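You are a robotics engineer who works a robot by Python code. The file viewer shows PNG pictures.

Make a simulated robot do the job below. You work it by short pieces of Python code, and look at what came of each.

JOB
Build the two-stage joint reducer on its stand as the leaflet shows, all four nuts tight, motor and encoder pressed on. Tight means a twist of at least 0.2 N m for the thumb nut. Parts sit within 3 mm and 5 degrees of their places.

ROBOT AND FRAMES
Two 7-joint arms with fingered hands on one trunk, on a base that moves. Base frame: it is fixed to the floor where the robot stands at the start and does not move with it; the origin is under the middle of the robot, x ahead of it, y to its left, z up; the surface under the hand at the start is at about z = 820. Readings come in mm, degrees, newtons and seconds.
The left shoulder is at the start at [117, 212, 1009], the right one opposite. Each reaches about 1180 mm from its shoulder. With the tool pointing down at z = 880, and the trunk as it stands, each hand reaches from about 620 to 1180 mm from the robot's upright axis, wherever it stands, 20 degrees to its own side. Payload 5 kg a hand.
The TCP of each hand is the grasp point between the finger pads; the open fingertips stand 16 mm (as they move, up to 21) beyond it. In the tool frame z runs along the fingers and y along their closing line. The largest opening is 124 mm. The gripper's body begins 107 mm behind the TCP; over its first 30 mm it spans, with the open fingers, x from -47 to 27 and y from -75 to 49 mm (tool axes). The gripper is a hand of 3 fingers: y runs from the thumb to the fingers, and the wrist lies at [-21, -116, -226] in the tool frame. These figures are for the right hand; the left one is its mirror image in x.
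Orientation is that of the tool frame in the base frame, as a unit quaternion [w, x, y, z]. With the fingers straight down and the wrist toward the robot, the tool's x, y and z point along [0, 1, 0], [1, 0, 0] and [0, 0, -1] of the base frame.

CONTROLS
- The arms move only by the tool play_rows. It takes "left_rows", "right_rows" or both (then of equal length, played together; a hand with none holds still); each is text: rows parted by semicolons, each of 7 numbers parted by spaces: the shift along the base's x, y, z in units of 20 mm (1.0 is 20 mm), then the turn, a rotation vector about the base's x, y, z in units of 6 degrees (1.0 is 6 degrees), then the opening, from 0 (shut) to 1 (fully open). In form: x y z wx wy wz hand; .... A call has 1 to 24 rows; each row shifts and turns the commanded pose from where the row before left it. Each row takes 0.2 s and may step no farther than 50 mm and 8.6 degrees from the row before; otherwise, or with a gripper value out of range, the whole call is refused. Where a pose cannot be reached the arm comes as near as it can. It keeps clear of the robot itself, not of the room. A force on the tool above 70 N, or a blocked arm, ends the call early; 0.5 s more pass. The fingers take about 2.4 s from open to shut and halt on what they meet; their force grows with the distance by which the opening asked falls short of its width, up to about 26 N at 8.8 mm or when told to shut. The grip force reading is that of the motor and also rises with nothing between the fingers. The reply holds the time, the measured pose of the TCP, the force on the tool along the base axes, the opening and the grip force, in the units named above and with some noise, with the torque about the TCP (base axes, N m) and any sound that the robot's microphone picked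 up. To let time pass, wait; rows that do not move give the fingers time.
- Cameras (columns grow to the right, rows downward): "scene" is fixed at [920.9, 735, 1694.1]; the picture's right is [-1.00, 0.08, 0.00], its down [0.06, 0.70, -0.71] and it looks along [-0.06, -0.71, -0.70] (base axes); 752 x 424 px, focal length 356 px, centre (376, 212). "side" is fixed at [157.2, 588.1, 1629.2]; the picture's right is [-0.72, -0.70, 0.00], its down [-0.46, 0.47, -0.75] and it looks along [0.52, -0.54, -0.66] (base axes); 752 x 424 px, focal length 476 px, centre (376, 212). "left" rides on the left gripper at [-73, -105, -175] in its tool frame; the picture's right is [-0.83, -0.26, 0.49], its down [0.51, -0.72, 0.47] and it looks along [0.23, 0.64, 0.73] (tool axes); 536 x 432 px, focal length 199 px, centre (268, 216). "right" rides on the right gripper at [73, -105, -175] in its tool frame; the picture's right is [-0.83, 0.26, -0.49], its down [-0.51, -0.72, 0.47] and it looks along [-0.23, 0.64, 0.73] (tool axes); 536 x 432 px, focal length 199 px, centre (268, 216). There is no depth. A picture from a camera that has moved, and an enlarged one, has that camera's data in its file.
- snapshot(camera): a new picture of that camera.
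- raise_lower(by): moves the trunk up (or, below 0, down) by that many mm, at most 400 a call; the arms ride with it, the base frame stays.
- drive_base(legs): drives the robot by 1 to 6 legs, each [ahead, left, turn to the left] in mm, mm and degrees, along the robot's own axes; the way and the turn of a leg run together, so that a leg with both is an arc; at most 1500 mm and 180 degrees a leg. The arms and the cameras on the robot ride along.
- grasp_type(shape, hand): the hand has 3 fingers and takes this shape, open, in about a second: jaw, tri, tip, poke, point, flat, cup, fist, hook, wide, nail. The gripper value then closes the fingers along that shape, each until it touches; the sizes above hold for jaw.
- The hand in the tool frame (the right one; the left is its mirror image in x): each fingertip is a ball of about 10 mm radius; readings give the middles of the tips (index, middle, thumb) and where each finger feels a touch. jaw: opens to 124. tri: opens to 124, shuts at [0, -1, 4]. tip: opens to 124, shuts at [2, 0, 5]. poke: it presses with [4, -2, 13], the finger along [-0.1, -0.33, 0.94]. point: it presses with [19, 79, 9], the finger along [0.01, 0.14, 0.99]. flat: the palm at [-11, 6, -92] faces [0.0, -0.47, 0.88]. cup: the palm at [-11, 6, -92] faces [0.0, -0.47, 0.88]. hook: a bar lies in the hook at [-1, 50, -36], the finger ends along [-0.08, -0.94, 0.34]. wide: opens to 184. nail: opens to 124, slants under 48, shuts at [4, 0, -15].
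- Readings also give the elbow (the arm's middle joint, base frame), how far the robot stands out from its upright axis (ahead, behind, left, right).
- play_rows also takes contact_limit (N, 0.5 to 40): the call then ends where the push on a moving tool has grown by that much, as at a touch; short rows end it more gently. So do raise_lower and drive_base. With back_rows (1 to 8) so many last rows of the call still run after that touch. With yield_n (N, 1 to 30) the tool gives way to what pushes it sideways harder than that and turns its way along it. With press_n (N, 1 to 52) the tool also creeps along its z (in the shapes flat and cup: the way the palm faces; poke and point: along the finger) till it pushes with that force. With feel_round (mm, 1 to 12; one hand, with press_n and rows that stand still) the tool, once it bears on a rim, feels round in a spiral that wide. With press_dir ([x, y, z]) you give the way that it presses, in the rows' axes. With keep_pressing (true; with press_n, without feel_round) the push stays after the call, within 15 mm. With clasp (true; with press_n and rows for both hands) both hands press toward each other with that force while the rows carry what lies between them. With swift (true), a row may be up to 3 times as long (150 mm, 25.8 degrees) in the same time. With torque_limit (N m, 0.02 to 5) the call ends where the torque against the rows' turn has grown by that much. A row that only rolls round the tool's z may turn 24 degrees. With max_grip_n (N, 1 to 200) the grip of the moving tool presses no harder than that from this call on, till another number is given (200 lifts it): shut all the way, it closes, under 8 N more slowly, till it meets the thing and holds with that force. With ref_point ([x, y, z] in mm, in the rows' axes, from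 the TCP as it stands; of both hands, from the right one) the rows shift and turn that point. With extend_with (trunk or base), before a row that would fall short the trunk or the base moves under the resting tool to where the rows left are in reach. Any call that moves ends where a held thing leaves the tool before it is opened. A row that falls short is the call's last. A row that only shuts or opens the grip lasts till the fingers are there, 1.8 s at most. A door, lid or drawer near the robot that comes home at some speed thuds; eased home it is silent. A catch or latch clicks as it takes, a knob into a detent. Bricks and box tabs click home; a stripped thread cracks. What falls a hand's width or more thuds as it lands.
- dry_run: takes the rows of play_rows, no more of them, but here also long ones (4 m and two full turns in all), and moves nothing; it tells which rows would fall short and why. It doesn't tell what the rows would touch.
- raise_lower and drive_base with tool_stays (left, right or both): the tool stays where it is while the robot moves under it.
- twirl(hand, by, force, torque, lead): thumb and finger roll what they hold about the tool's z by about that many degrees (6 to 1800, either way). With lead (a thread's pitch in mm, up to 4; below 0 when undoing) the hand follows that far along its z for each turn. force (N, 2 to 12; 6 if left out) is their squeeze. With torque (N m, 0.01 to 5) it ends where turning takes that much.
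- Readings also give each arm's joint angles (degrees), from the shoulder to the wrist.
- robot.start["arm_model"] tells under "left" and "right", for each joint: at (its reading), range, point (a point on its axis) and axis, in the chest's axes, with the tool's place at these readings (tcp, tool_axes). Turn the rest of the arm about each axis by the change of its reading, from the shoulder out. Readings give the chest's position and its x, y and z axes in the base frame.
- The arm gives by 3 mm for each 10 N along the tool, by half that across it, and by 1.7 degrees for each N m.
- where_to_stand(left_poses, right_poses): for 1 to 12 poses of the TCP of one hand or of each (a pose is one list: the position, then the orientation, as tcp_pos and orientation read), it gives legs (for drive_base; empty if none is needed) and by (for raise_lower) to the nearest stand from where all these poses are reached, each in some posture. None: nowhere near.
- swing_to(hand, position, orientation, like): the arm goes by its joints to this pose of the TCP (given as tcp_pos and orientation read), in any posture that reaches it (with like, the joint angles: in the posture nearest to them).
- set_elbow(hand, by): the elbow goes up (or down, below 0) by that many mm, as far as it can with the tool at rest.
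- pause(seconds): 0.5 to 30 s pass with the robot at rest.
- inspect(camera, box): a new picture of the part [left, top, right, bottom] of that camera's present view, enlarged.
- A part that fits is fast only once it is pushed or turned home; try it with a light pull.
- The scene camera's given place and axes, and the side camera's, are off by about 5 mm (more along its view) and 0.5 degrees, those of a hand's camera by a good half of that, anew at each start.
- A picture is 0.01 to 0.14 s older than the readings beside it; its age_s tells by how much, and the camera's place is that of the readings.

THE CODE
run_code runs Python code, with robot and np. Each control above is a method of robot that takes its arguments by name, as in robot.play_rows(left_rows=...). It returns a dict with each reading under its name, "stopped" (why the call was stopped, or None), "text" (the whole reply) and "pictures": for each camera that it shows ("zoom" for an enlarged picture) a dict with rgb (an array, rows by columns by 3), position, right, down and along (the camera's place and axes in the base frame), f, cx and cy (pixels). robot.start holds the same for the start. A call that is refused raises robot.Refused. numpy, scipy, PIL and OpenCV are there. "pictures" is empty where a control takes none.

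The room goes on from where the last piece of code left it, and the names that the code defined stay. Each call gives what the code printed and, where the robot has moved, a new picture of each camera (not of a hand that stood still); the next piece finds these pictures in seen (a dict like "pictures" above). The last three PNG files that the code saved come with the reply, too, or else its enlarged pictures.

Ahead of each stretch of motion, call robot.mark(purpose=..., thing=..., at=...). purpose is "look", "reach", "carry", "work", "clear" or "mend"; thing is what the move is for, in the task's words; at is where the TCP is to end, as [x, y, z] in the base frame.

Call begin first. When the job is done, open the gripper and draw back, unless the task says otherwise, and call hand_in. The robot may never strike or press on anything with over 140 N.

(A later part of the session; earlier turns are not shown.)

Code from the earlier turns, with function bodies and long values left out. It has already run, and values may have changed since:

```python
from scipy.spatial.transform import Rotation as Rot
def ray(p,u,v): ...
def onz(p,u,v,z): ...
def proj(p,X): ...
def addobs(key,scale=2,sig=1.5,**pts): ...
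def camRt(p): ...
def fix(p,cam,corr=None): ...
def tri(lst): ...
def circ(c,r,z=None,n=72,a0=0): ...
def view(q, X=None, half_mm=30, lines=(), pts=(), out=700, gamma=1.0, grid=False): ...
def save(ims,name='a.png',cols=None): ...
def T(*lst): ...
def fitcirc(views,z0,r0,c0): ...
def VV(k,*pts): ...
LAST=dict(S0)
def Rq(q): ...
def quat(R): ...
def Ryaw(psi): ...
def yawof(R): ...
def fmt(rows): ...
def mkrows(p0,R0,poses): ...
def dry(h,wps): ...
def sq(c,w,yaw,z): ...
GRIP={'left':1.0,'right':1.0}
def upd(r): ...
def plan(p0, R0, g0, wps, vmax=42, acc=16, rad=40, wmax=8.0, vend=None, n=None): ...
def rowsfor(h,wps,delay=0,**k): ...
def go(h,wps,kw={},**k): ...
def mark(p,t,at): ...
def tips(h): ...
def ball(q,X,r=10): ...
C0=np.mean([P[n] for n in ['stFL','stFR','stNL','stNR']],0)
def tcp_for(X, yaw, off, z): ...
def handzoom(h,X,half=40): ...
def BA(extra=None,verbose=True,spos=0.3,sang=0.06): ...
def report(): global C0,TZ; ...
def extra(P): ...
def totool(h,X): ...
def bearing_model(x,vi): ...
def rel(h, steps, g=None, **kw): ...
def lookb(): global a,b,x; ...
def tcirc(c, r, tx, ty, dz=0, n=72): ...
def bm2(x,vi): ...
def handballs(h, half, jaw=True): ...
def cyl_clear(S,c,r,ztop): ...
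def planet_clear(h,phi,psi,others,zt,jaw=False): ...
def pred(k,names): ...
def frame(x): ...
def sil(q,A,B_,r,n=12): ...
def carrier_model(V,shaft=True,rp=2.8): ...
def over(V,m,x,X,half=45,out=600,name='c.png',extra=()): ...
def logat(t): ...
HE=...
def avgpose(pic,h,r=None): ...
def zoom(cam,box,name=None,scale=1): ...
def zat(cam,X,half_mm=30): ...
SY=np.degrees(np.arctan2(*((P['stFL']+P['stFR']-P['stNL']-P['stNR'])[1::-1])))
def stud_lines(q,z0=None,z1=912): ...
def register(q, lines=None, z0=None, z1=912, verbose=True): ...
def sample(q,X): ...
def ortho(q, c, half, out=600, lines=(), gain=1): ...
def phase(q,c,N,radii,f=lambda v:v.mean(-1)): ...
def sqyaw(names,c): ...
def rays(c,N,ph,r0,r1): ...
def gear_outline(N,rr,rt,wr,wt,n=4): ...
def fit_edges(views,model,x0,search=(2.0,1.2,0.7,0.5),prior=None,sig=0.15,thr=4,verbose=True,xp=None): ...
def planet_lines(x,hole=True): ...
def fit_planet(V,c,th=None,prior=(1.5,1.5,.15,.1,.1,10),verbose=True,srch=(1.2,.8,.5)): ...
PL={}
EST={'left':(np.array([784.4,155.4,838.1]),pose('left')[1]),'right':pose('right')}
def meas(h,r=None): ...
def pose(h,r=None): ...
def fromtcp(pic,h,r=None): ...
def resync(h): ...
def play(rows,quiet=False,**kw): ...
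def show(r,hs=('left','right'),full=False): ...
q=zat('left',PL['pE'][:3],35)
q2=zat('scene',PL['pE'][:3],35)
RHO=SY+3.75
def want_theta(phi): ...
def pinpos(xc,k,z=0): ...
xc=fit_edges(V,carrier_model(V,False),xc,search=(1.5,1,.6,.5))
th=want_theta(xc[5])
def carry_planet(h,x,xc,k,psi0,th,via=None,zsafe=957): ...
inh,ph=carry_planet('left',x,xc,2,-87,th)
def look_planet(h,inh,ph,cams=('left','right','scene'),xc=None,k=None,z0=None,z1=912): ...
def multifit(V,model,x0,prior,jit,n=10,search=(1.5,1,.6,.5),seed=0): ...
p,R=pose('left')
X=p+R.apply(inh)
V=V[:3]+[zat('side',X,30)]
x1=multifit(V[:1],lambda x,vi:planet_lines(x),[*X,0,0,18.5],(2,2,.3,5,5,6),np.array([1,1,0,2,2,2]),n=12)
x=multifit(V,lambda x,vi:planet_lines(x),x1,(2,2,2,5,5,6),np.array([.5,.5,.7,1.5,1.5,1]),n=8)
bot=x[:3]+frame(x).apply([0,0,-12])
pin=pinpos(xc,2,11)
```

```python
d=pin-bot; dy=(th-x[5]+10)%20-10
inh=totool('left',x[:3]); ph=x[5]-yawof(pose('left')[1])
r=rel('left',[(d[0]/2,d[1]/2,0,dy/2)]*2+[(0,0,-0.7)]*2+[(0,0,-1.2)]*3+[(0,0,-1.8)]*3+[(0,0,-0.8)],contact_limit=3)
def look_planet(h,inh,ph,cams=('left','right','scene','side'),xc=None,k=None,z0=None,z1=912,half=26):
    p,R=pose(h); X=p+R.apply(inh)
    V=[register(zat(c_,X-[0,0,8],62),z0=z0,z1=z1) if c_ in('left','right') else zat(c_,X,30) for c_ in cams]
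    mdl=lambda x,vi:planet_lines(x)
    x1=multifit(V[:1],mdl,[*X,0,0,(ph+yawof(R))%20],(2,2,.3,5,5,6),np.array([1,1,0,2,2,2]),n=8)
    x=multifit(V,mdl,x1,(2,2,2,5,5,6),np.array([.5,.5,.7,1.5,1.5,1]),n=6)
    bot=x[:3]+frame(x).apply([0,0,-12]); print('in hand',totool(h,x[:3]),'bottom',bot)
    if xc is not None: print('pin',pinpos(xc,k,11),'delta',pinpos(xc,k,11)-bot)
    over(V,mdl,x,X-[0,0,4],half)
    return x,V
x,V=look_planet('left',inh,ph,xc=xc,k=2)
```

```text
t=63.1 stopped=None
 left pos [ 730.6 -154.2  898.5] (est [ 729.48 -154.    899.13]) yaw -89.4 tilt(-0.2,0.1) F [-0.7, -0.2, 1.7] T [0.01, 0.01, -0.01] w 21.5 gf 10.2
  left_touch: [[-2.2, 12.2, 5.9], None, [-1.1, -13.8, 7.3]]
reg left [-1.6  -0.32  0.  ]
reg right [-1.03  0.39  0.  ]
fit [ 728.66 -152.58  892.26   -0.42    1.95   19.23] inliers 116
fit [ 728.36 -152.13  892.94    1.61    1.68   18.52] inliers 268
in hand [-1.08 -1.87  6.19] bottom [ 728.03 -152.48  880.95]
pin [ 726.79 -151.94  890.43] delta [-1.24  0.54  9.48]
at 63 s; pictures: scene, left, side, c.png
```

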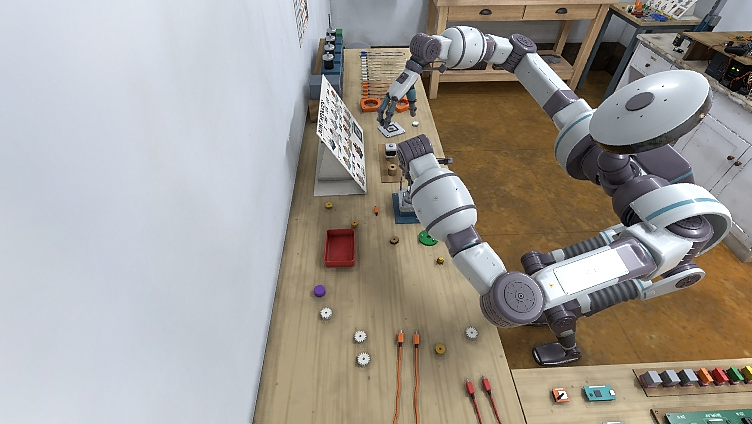

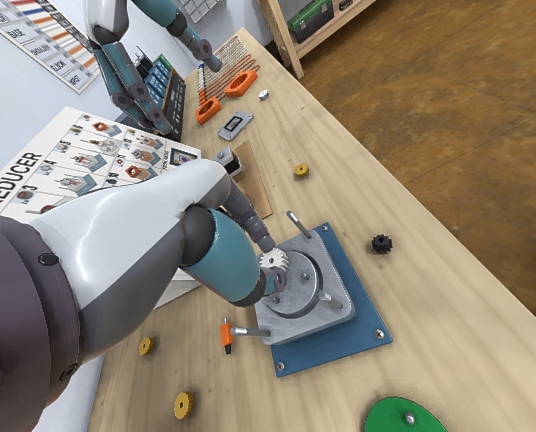

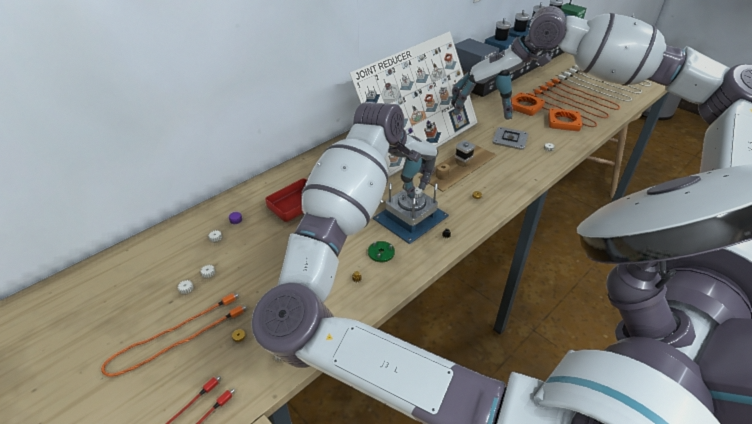

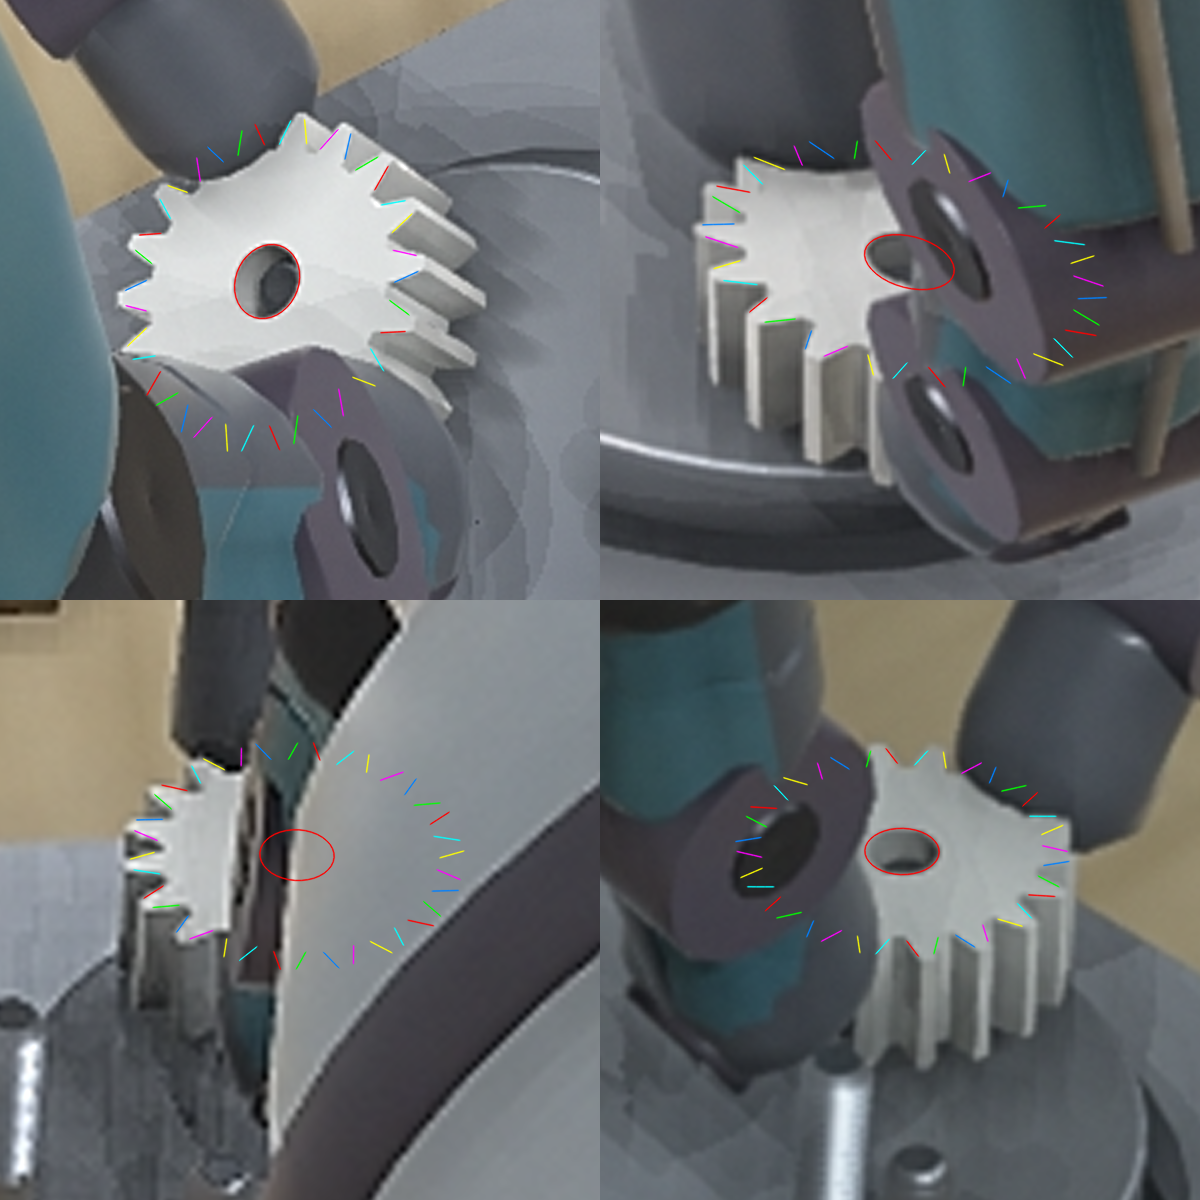

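```python
def fit_carrier(xc,cams,z0=None,z1=912,pins=(0,1,2)):
    V=[register(zat(c_,xc[:3],62),z0=z0,z1=z1,verbose=False) for c_ in cams]
    def mdl(x,vi):
        L=carrier_model(V,False)(x,vi); return [L[0]]+[L[1+2*k+j] for k in pins for j in(0,1)]
    return multifit(V,mdl,xc,(.5,.5,.5,1,1,5),np.array([0,0,0,0,0,3]),n=5),V,mdl
xc2,V,mdl=fit_carrier(xc,('left','right','side'),pins=(0,1)); over(V,mdl,xc2,xc2[:3],45); print(want_theta(xc2[5]))
```

```text
fit [ 723.29 -130.34  879.58   -0.16   -0.37   42.39] inliers 279
14.152018348156886
at 63 s; pictures: c.png
```

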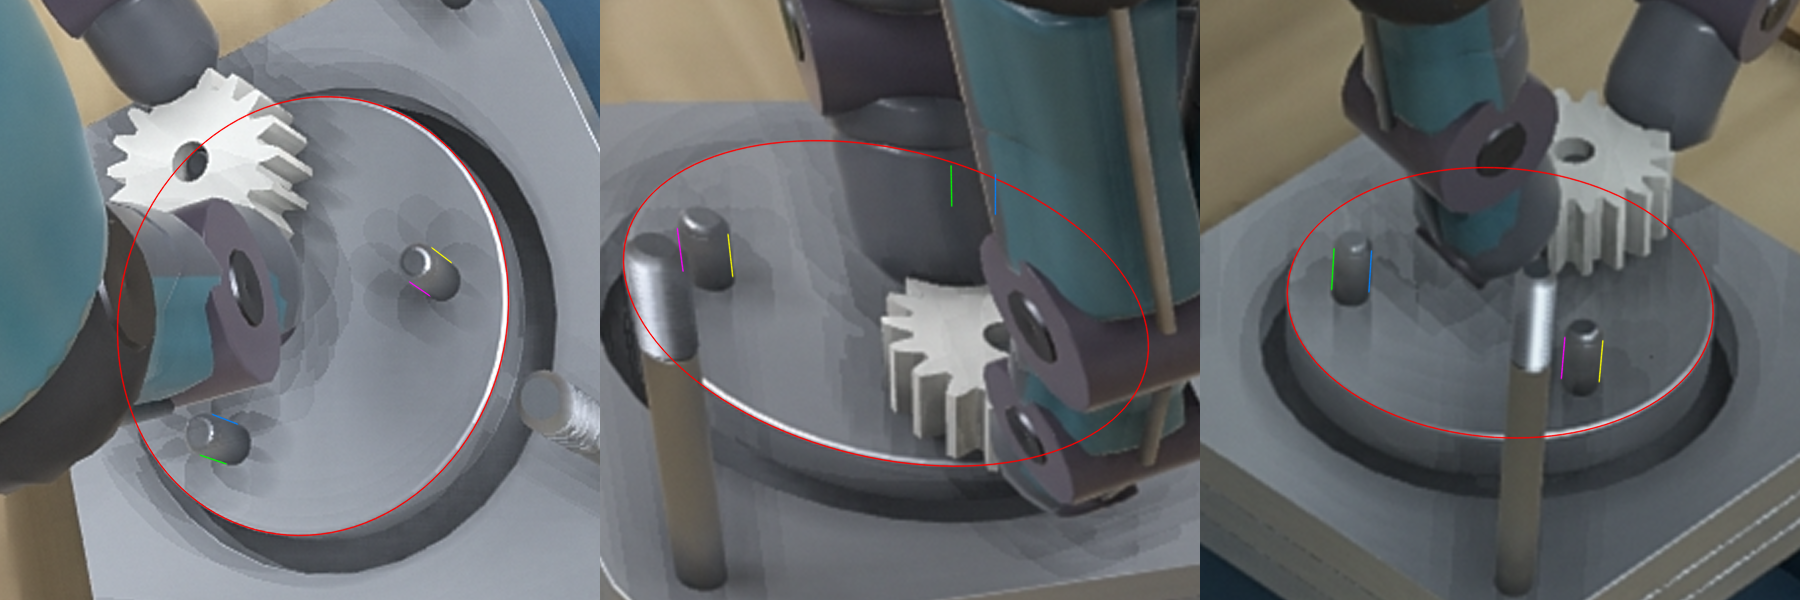

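```python
xc=xc2
for phi,oth in((162.4,[282.4]),(42.4,[282.4,162.4])):
    print(phi,[(int(ps),round(float(planet_clear('left',phi,ps,oth,891.4)),1)) for ps in (np.arange(-15,21,5) if phi>100 else np.arange(-60,-24,5))])
r=rel('left',[(0,0,-1.0),(0,0,0,0,0.29)],quiet=True)
def reach_planet(h,n,yaw,lift=True,zsafe=957,via=[]):
    p,R=pose(h); m=-1 if h=='left' else 1; t=tcp_for(PL[n],yaw,(1.0*m,-0.5),836.4)
    mark('reach','planet gear',t)
    d=t[:2]-p[:2]; u=d/np.linalg.norm(d)
    wps=[([p[0],p[1],zsafe],None,GRIP[h]),([*(p[:2]+u*110),zsafe+5],yawof(R)+(yaw-yawof(R))*.3,0.36)] if lift else []
    wps+=via+[([t[0],t[1],872],yaw,0.37),(t+[0,0,2],yaw,0.36)]
    r=go(h,wps,rad=22,vend=4); print(totool(h,PL[n][:3])); return t
mark('clear','planet gear',[*pose('left')[0][:2],957])
t=reach_planet('left','pD',-29.6)
def fit_stage(xc,ks,cams,z0=None,z1=912,th=None):
    V=[register(zat(c_,xc[:3]+[0,0,10],62),z0=z0,z1=z1,verbose=False) for c_ in cams]; out=[]
    for k in ks:
        c=pinpos(xc,k,12); 
        out.append(multifit(V,lambda x,vi:planet_lines(x),[*c,0,0,th if th is not None else 10],(2,2,2,2,2,20),np.array([.8,.8,.3,0,0,5]),n=8))
    over(V,lambda x,i:sum([planet_lines(o) for o in out],[]),None,xc[:3]+[0,0,10],45); return out,V
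out,V=fit_stage(xc,[2],('side','scene','right'),th=18.5)
```

```text
162.4 [(-15, -3.5), (-10, -1.0), (-5, 1.4), (0, 3.8), (5, 6.0), (10, 4.7), (15, -0.9), (20, -6.2)]
42.4 [(-60, -5.5), (-55, -0.4), (-50, 4.6), (-45, 8.4), (-40, 6.4), (-35, 4.3), (-30, 1.8), (-25, -0.6)]
t=68.5 stopped=None
 left pos [642.2 345.4 839.9] (est [642.33 344.82 838.92]) yaw -29.6 tilt(0.2,0.1) F [-0.6, 0.7, -0.1] T [-0.02, -0.01, 0.0] w 43.5 gf 0.1
[-1.25 -0.29  7.22]
fit [ 728.37 -152.02  891.78   -0.11    0.13   19.73] inliers 403
at 69 s; pictures: scene, left, side, c.png
```

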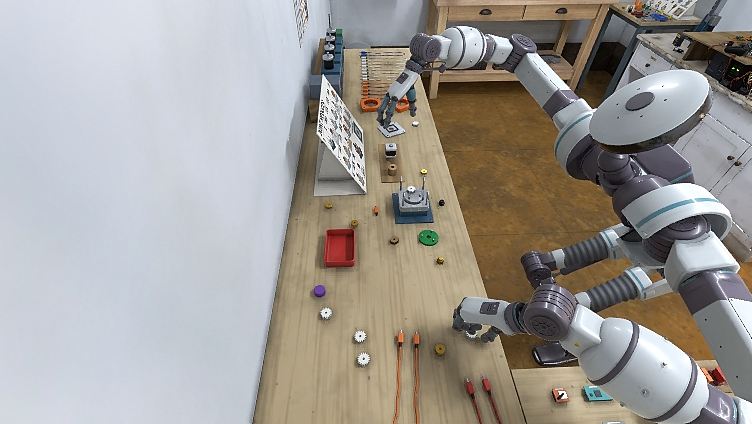

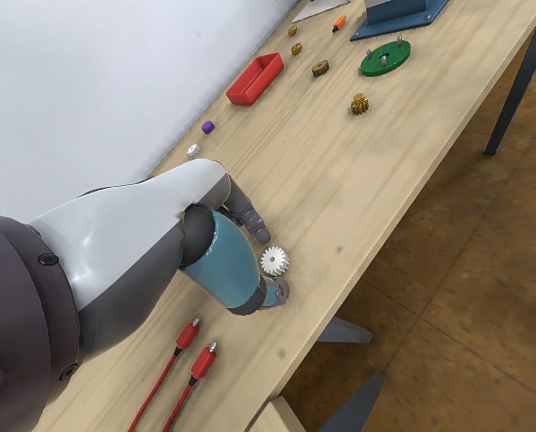

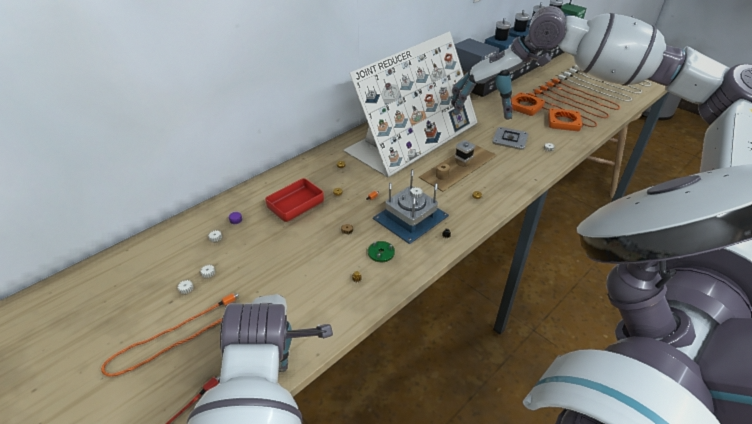

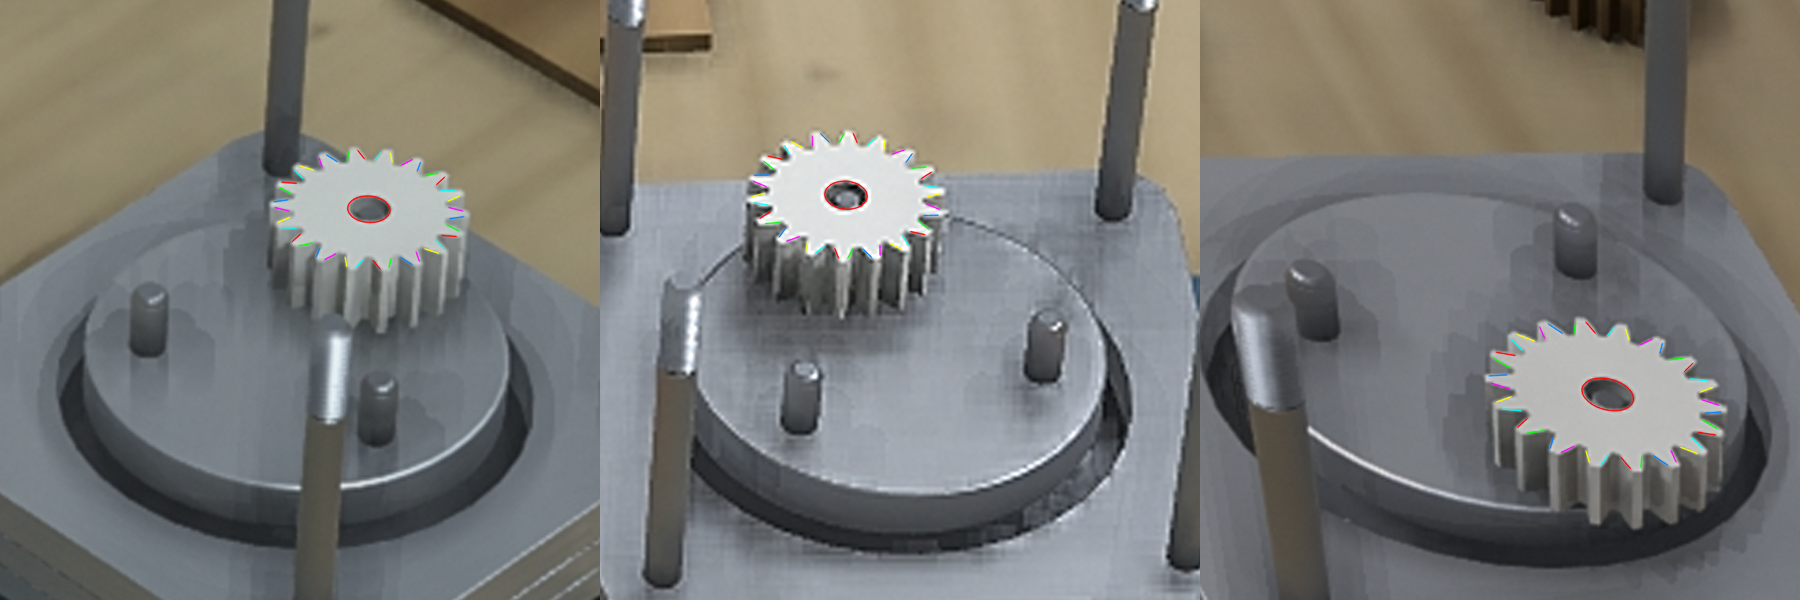

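```python
xc,V,mdl=fit_carrier(xc,('side','scene','right'),pins=(0,1)); TH=out[0][5]%20
def grip_planet(h,n,t,force=10):
    p,R=pose(h); pm=meas(h)[0]; d=t-(p+pm)/2; d[2]=min(d[2],0)
    r=rel(h,[(d[0]*.6,d[1]*.6,d[2]*.7,0,0.33),(d[0]*.4,d[1]*.4,d[2]*.3,0,0.30),(0,0,0,0,0),(0,0,0,0,0)],max_grip_n=force)
    q=zat(h,PL[n][:3],35)
    x=multifit([q],lambda x,vi:planet_lines(x),PL[n],(2,2,.2,3,3,8),np.array([1,1,0,1,1,3]),n=8)
    print('in hand',totool(h,x[:3])); over([q],lambda x,vi:planet_lines(x),x,x[:3],30); return x
x=grip_planet('left','pD',t)
```

```text
fit [ 723.39 -130.44  879.52   -0.92   -0.11   42.1 ] inliers 327
t=70.2 stopped=None
 left pos [642.1 344.4 836.6] (est [642.34 344.28 836.15]) yaw -29.6 tilt(0.2,0.1) F [0.2, 0.1, 2.0] T [0.03, 0.0, 0.03] w 24.7 gf 10.2
  left_mean force: [0.15, 0.3, 1.77]
  left_touch: [[-1.4, 13.0, 5.2], None, [-2.3, -14.2, 5.4]]
fit [640.71 343.63 831.76  -1.12  -0.5    8.79] inliers 123
in hand [-1.38 -1.1   4.39]
at 70 s; pictures: scene, left, side, c.png
```

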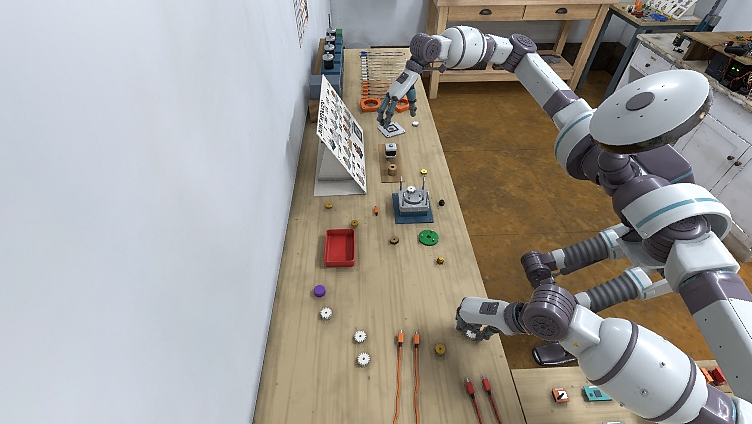

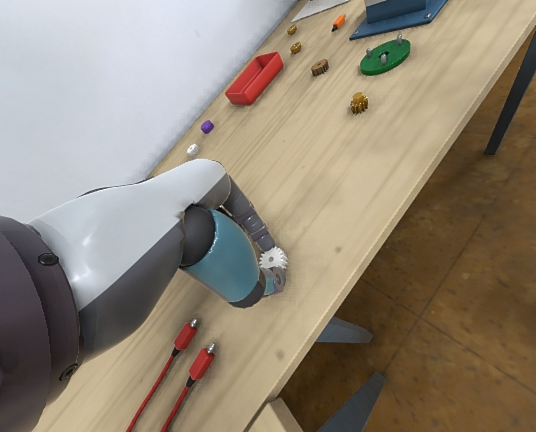

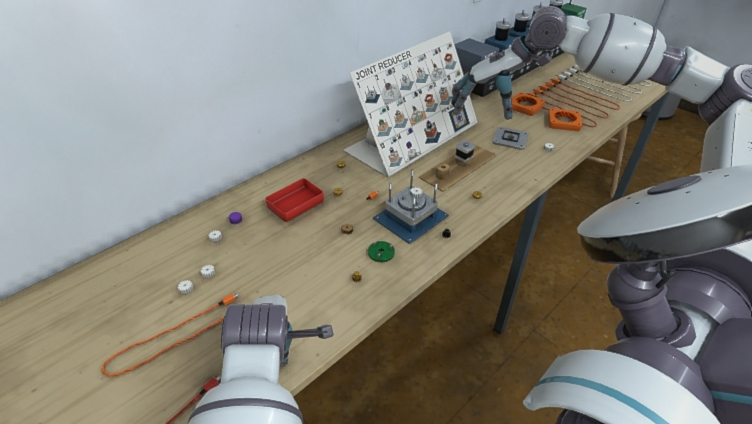

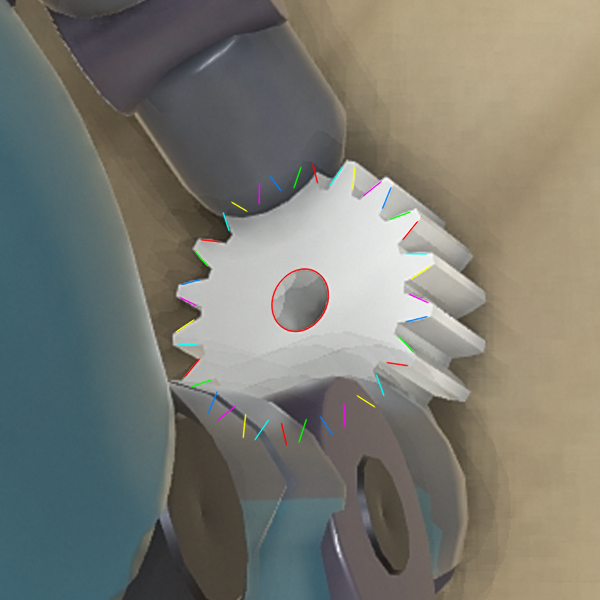

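```python
x[2]-=0.7
inh,ph=carry_planet('left',x,xc,1,4,TH)
x,V=look_planet('left',inh,ph,xc=xc,k=1)
```

```text
psi 1.3523140039852066 t [ 702.87 -122.14  911.28] inh [-1.38 -1.1   5.09]
t=74.1 stopped=None
 left pos [ 704.8 -122.9  908.3] (est [ 703.55 -122.4   910.24]) yaw 0.8 tilt(0.0,0.0) F [-0.8, 0.0, 0.5] T [0.0, 0.03, -0.02] w 22.5 gf 10.2
  left_touch: [[-2.1, 11.9, 5.3], None, [-1.8, -13.1, 7.0]]
reg left [-0.27  0.41  0.  ]
reg right [-1.14  0.4  -0.  ]
fit [ 701.03 -124.67  905.14   -2.3    -0.22   20.81] inliers 113
fit [ 702.48 -123.53  902.38   -2.64   -0.46   20.91] inliers 293
in hand [-1.11 -1.09  7.85] bottom [ 703.03 -123.44  890.4 ]
pin [ 701.8  -123.55  890.18] delta [-1.23 -0.11 -0.21]
at 74 s; pictures: scene, left, side, c.png
```

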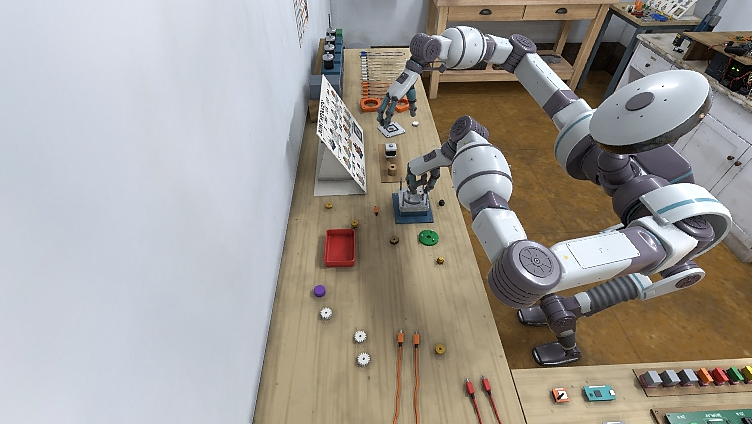

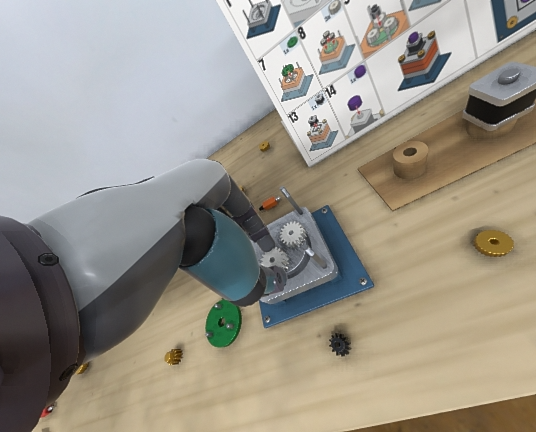

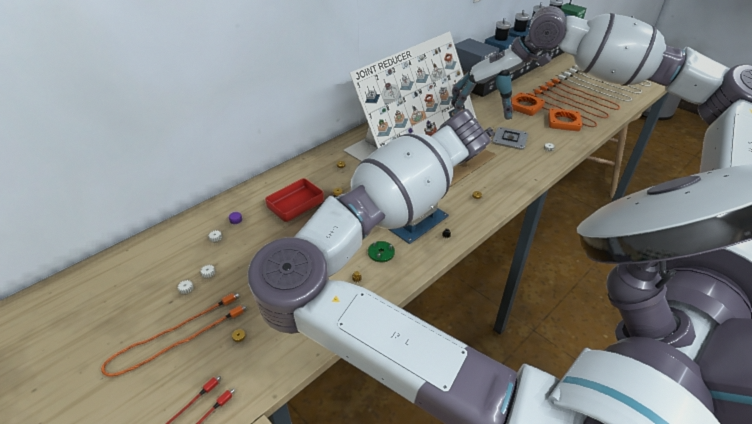

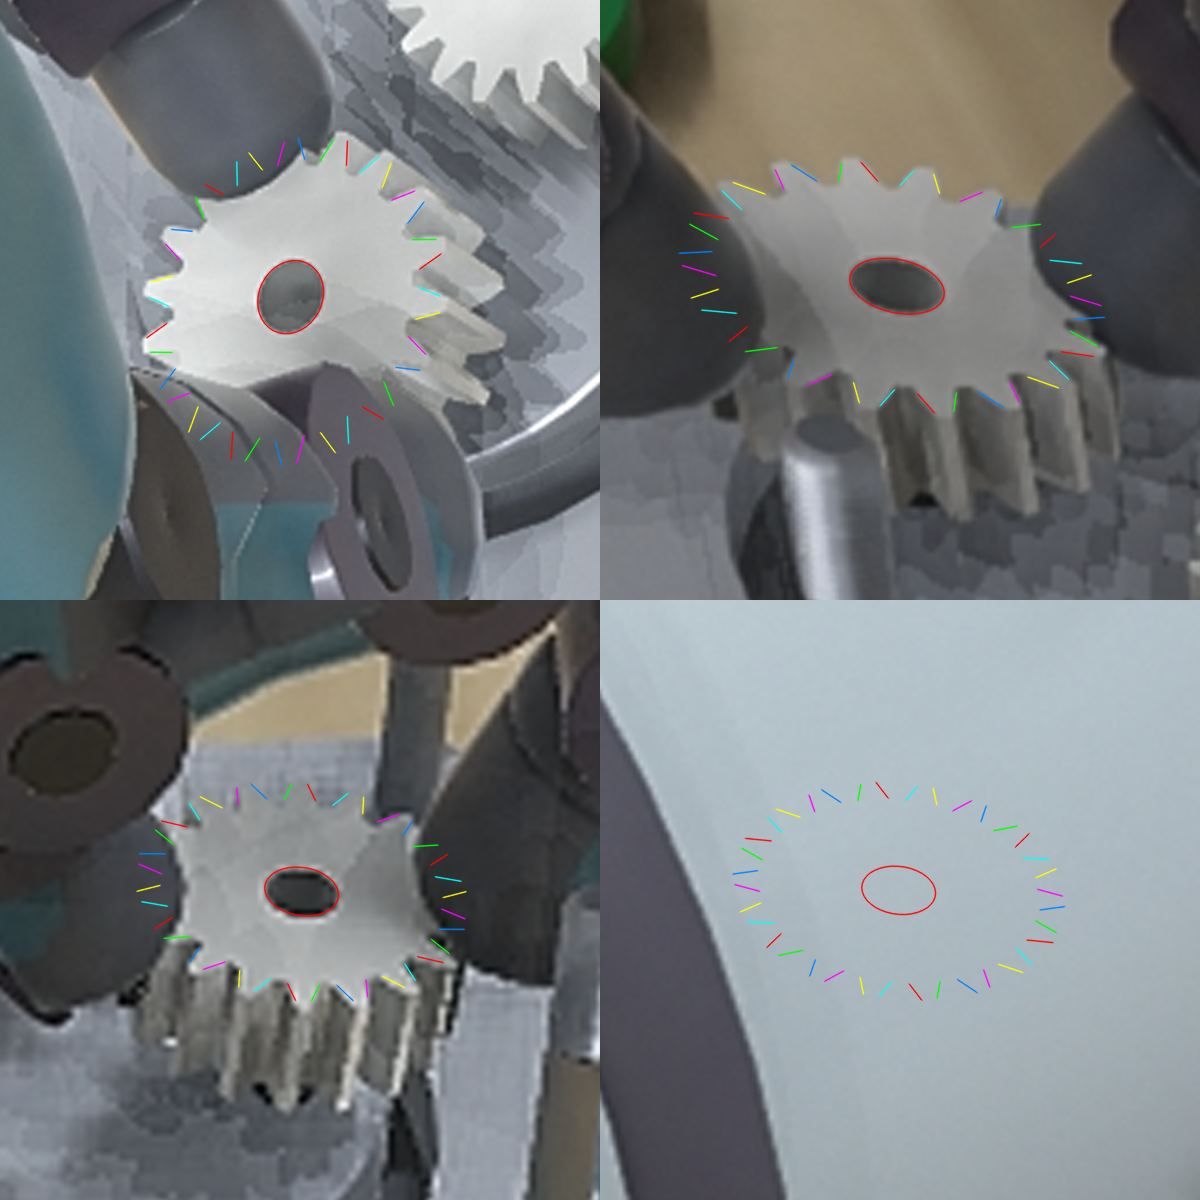

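```python
inh=totool('left',x[:3]); inh[2]=6; ph=x[5]-yawof(pose('left')[1])
r=rel('left',[(-0.3,-0.15,0,-0.6)]*2+[(0,0,-1)]*3+[(0,0,-1.5)]*2+[(0,0,-2)]*2+[(0,0,-1.2),(0,0,-0.6)],contact_limit=3)
x,V=look_planet('left',inh,ph,cams=('left','right','scene'),xc=xc,k=1)
V=[V[0],V[1],zat('scene',xc[:3]+[0,0,10],45)]
x1=multifit(V,lambda x,vi:planet_lines(x),out[0],(2,2,2,2,2,20),np.array([.8,.8,.3,0,0,3]),n=5)
```

```text
t=76.5 stopped=None
 left pos [ 702.6 -121.5  899.9] (est [ 702.83 -122.28  898.95]) yaw -0.1 tilt(0.2,-0.2) F [-0.1, -0.4, -0.4] T [0.0, 0.02, 0.02] w 22.0 gf 9.7
  left_touch: [[-2.1, 12.3, 6.4], None, [-2.1, -14.7, 6.7]]
reg left [-0.17  0.24  0.  ]
reg right [-1.12  0.37 -0.  ]
fit [ 701.65 -123.27  893.06   -3.8    -0.57   20.27] inliers 109
fit [ 701.28 -123.34  893.61   -3.48   -0.06   20.05] inliers 268
in hand [-1.05 -1.55  5.34] bottom [ 702.01 -123.33  881.63]
pin [ 701.8  -123.55  890.18] delta [-0.21 -0.22  8.55]
fit [ 728.35 -152.16  891.84    0.1    -0.84   20.52] inliers 343
at 77 s; pictures: scene, left, side, c.png
```

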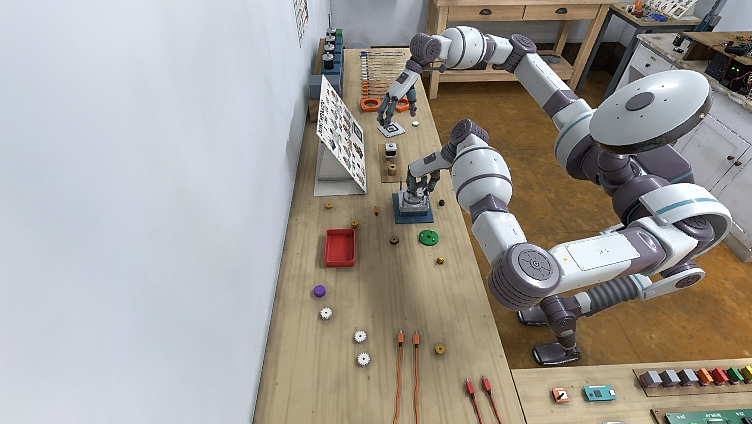

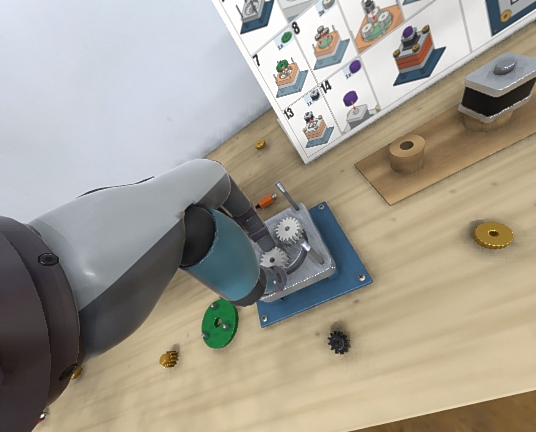

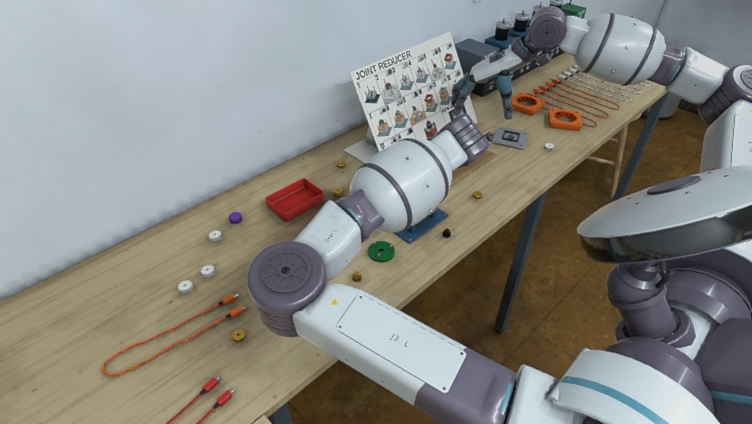

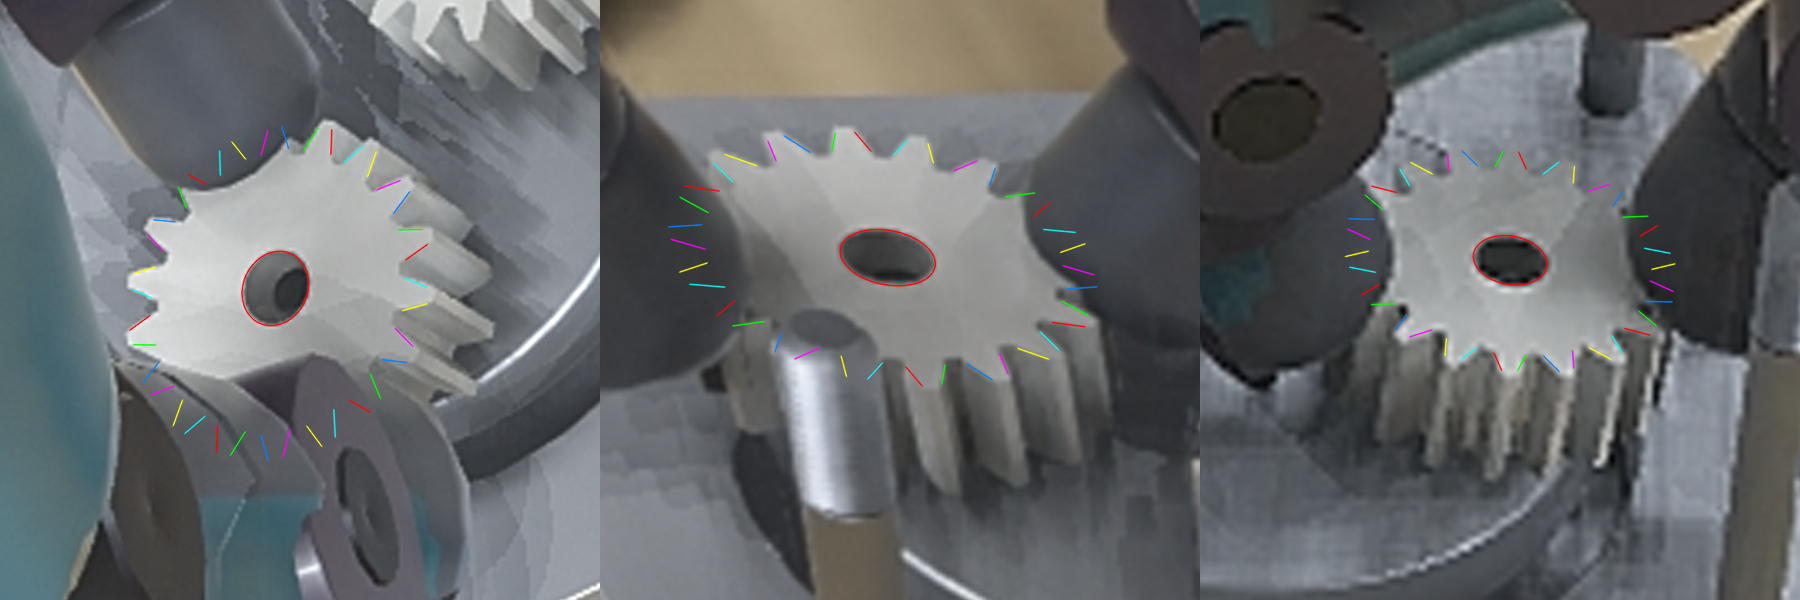

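```python
r=rel('left',[(0,0,-1.4),(0,0,0,0,0.28)],quiet=True)
mark('clear','planet gear',[*pose('left')[0][:2],957])
t=reach_planet('left','pB',-34)
xc,V,mdl=fit_carrier(xc,('side','scene','right'),pins=(0,))
out,V=fit_stage(xc,[2,1],('side','scene','right'),th=20)
```

```text
t=82.2 stopped=None
 left pos [926.5 330.1 838. ] (est [927.28 330.99 838.26]) yaw -34.2 tilt(0.0,0.2) F [0.5, 0.2, -0.5] T [-0.01, 0.0, 0.03] w 44.4 gf 0.1
[-0.38 -0.41  6.54]
fit [ 723.42 -130.37  879.58   -1.03    0.15   41.84] inliers 239
fit [ 728.65 -152.    891.69   -0.23    0.17   20.04] inliers 409
fit [ 702.44 -123.25  891.73    0.06    0.03   20.15] inliers 404
at 82 s; pictures: scene, left, side, c.png
```

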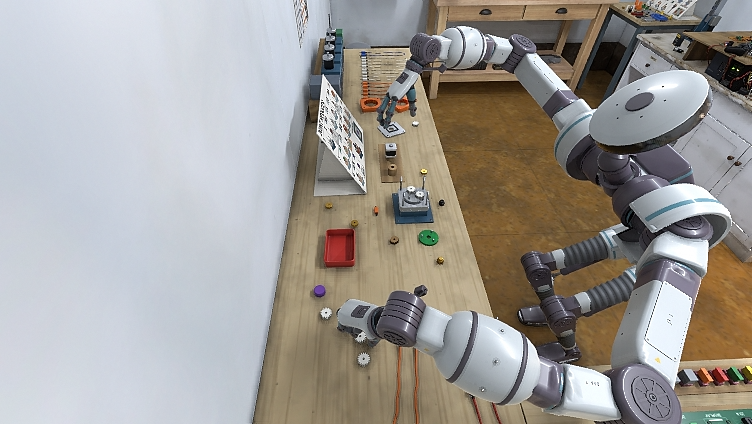

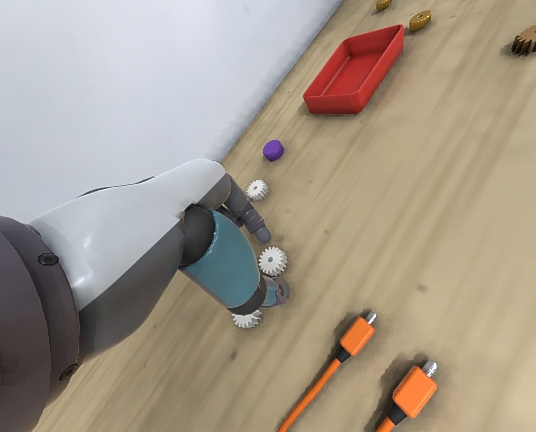

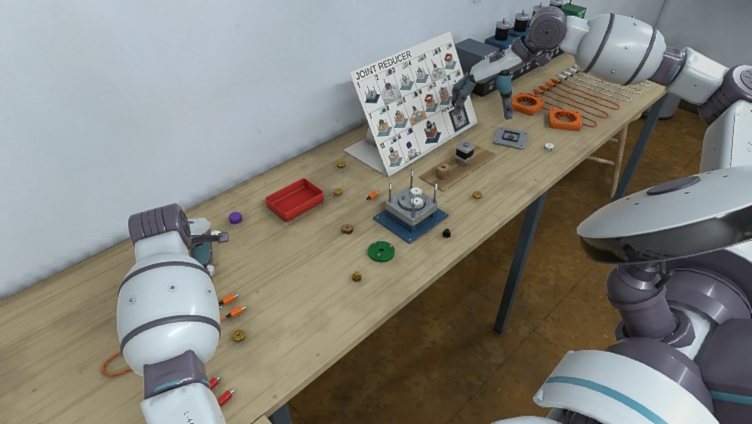

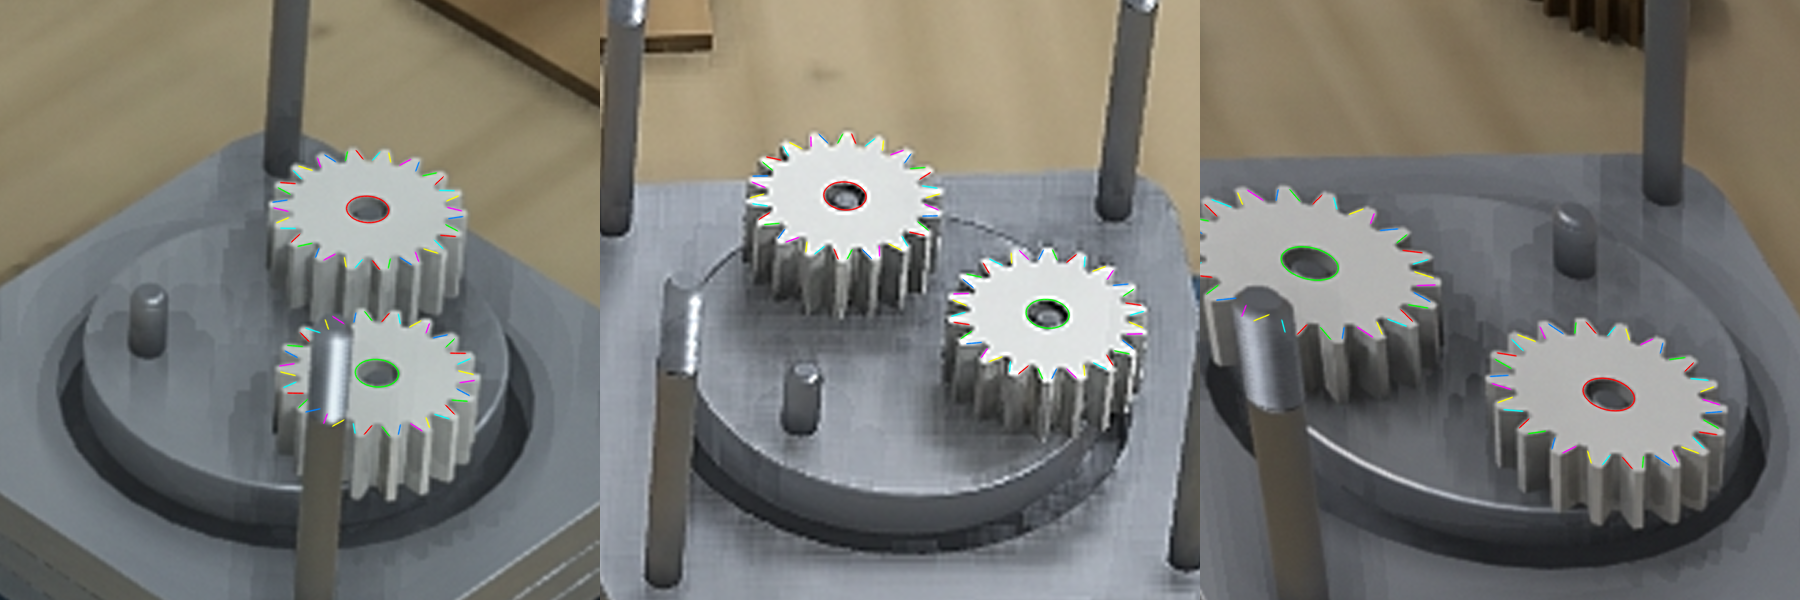

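```python
TH=0.1
x=grip_planet('left','pB',t)
def carry_planet(h,x,xc,k,psi0,th,zsafe=957,via=None):
    p,R=pose(h); inh=totool(h,x[:3]); inh[2]+=1; ph=x[5]-yawof(R)+1.5
    psi=psi0+((th-ph-psi0+10)%20-10)
    pin=pinpos(xc,k,11); t=tcp_for(pin,psi,inh[:2],pin[2]+5+12+inh[2]); print('psi',psi,'t',t,'inh',inh)
    mark('carry','planet gear',t-[0,0,15])
    d=t[:2]-p[:2]; L=np.linalg.norm(d); u=d/L
    wps=[(p+[0,0,28],None)]+(via or [])+[([*(t[:2]-u*min(110,L*.5)),zsafe+8],psi+(yawof(R)-psi)*.2),([t[0],t[1],zsafe],psi),(t,psi)]
    rows=rowsfor(h,wps,rad=20,vend=3,vmax=40,acc=12); rows+=[[0,0,0,0,0,0,rows[-1][6]] for _ in range(2)]
    r=play({h:rows}); return inh,ph
if LAST['left_grip_width']>18:
    inh,ph=carry_planet('left',x,xc,0,-44,TH)
    x,V=look_planet('left',inh,ph,xc=xc,k=0)
```

```text
t=84.5 stopped=None
 left pos [926.6 330.8 836.4] (est [927.57 331.52 836.48]) yaw -34.2 tilt(0.0,0.2) F [-0.8, 0.9, 0.1] T [0.03, -0.01, 0.01] w 28.8 gf 9.9
  left_mean force: [-0.09, -0.34, 0.2]
  left_touch: [[-2.2, 13.1, 4.7], None, [-1.1, -13.1, 5.2]]
fit [927.06 331.13 831.8   -2.31   0.59   9.13] inliers 122
in hand [-0.61 -0.2   4.69]
psi -44.67986930495328 t [ 740.55 -115.04  913.53] inh [-0.61 -0.2   5.69]
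t=88.7 stopped=None
 left pos [ 742.2 -112.7  914.4] (est [ 741.13 -114.22  913.83]) yaw -44.7 tilt(-0.0,0.1) F [-0.7, 0.2, -0.9] T [0.01, -0.01, -0.01] w 27.7 gf 9.7
  left_mean force: [-0.1, 0.04, 0.14]
  left_touch: [[-1.8, 14.5, 5.2], None, [-1.2, -12.1, 5.8]]
reg left [-0.88 -0.59  0.  ]
reg right [-1.2   0.53  0.  ]
fit [ 741.02 -114.01  908.34   -1.8     1.35    0.05] inliers 125
fit [ 740.67 -113.88  908.88   -0.74    1.07   -0.11] inliers 311
in hand [-0.09 -0.56  4.95] bottom [ 740.82 -114.11  896.88]
pin [ 739.98 -115.33  890.84] delta [-0.85 -1.23 -6.05]
at 89 s; pictures: scene, left, side, c.png
```

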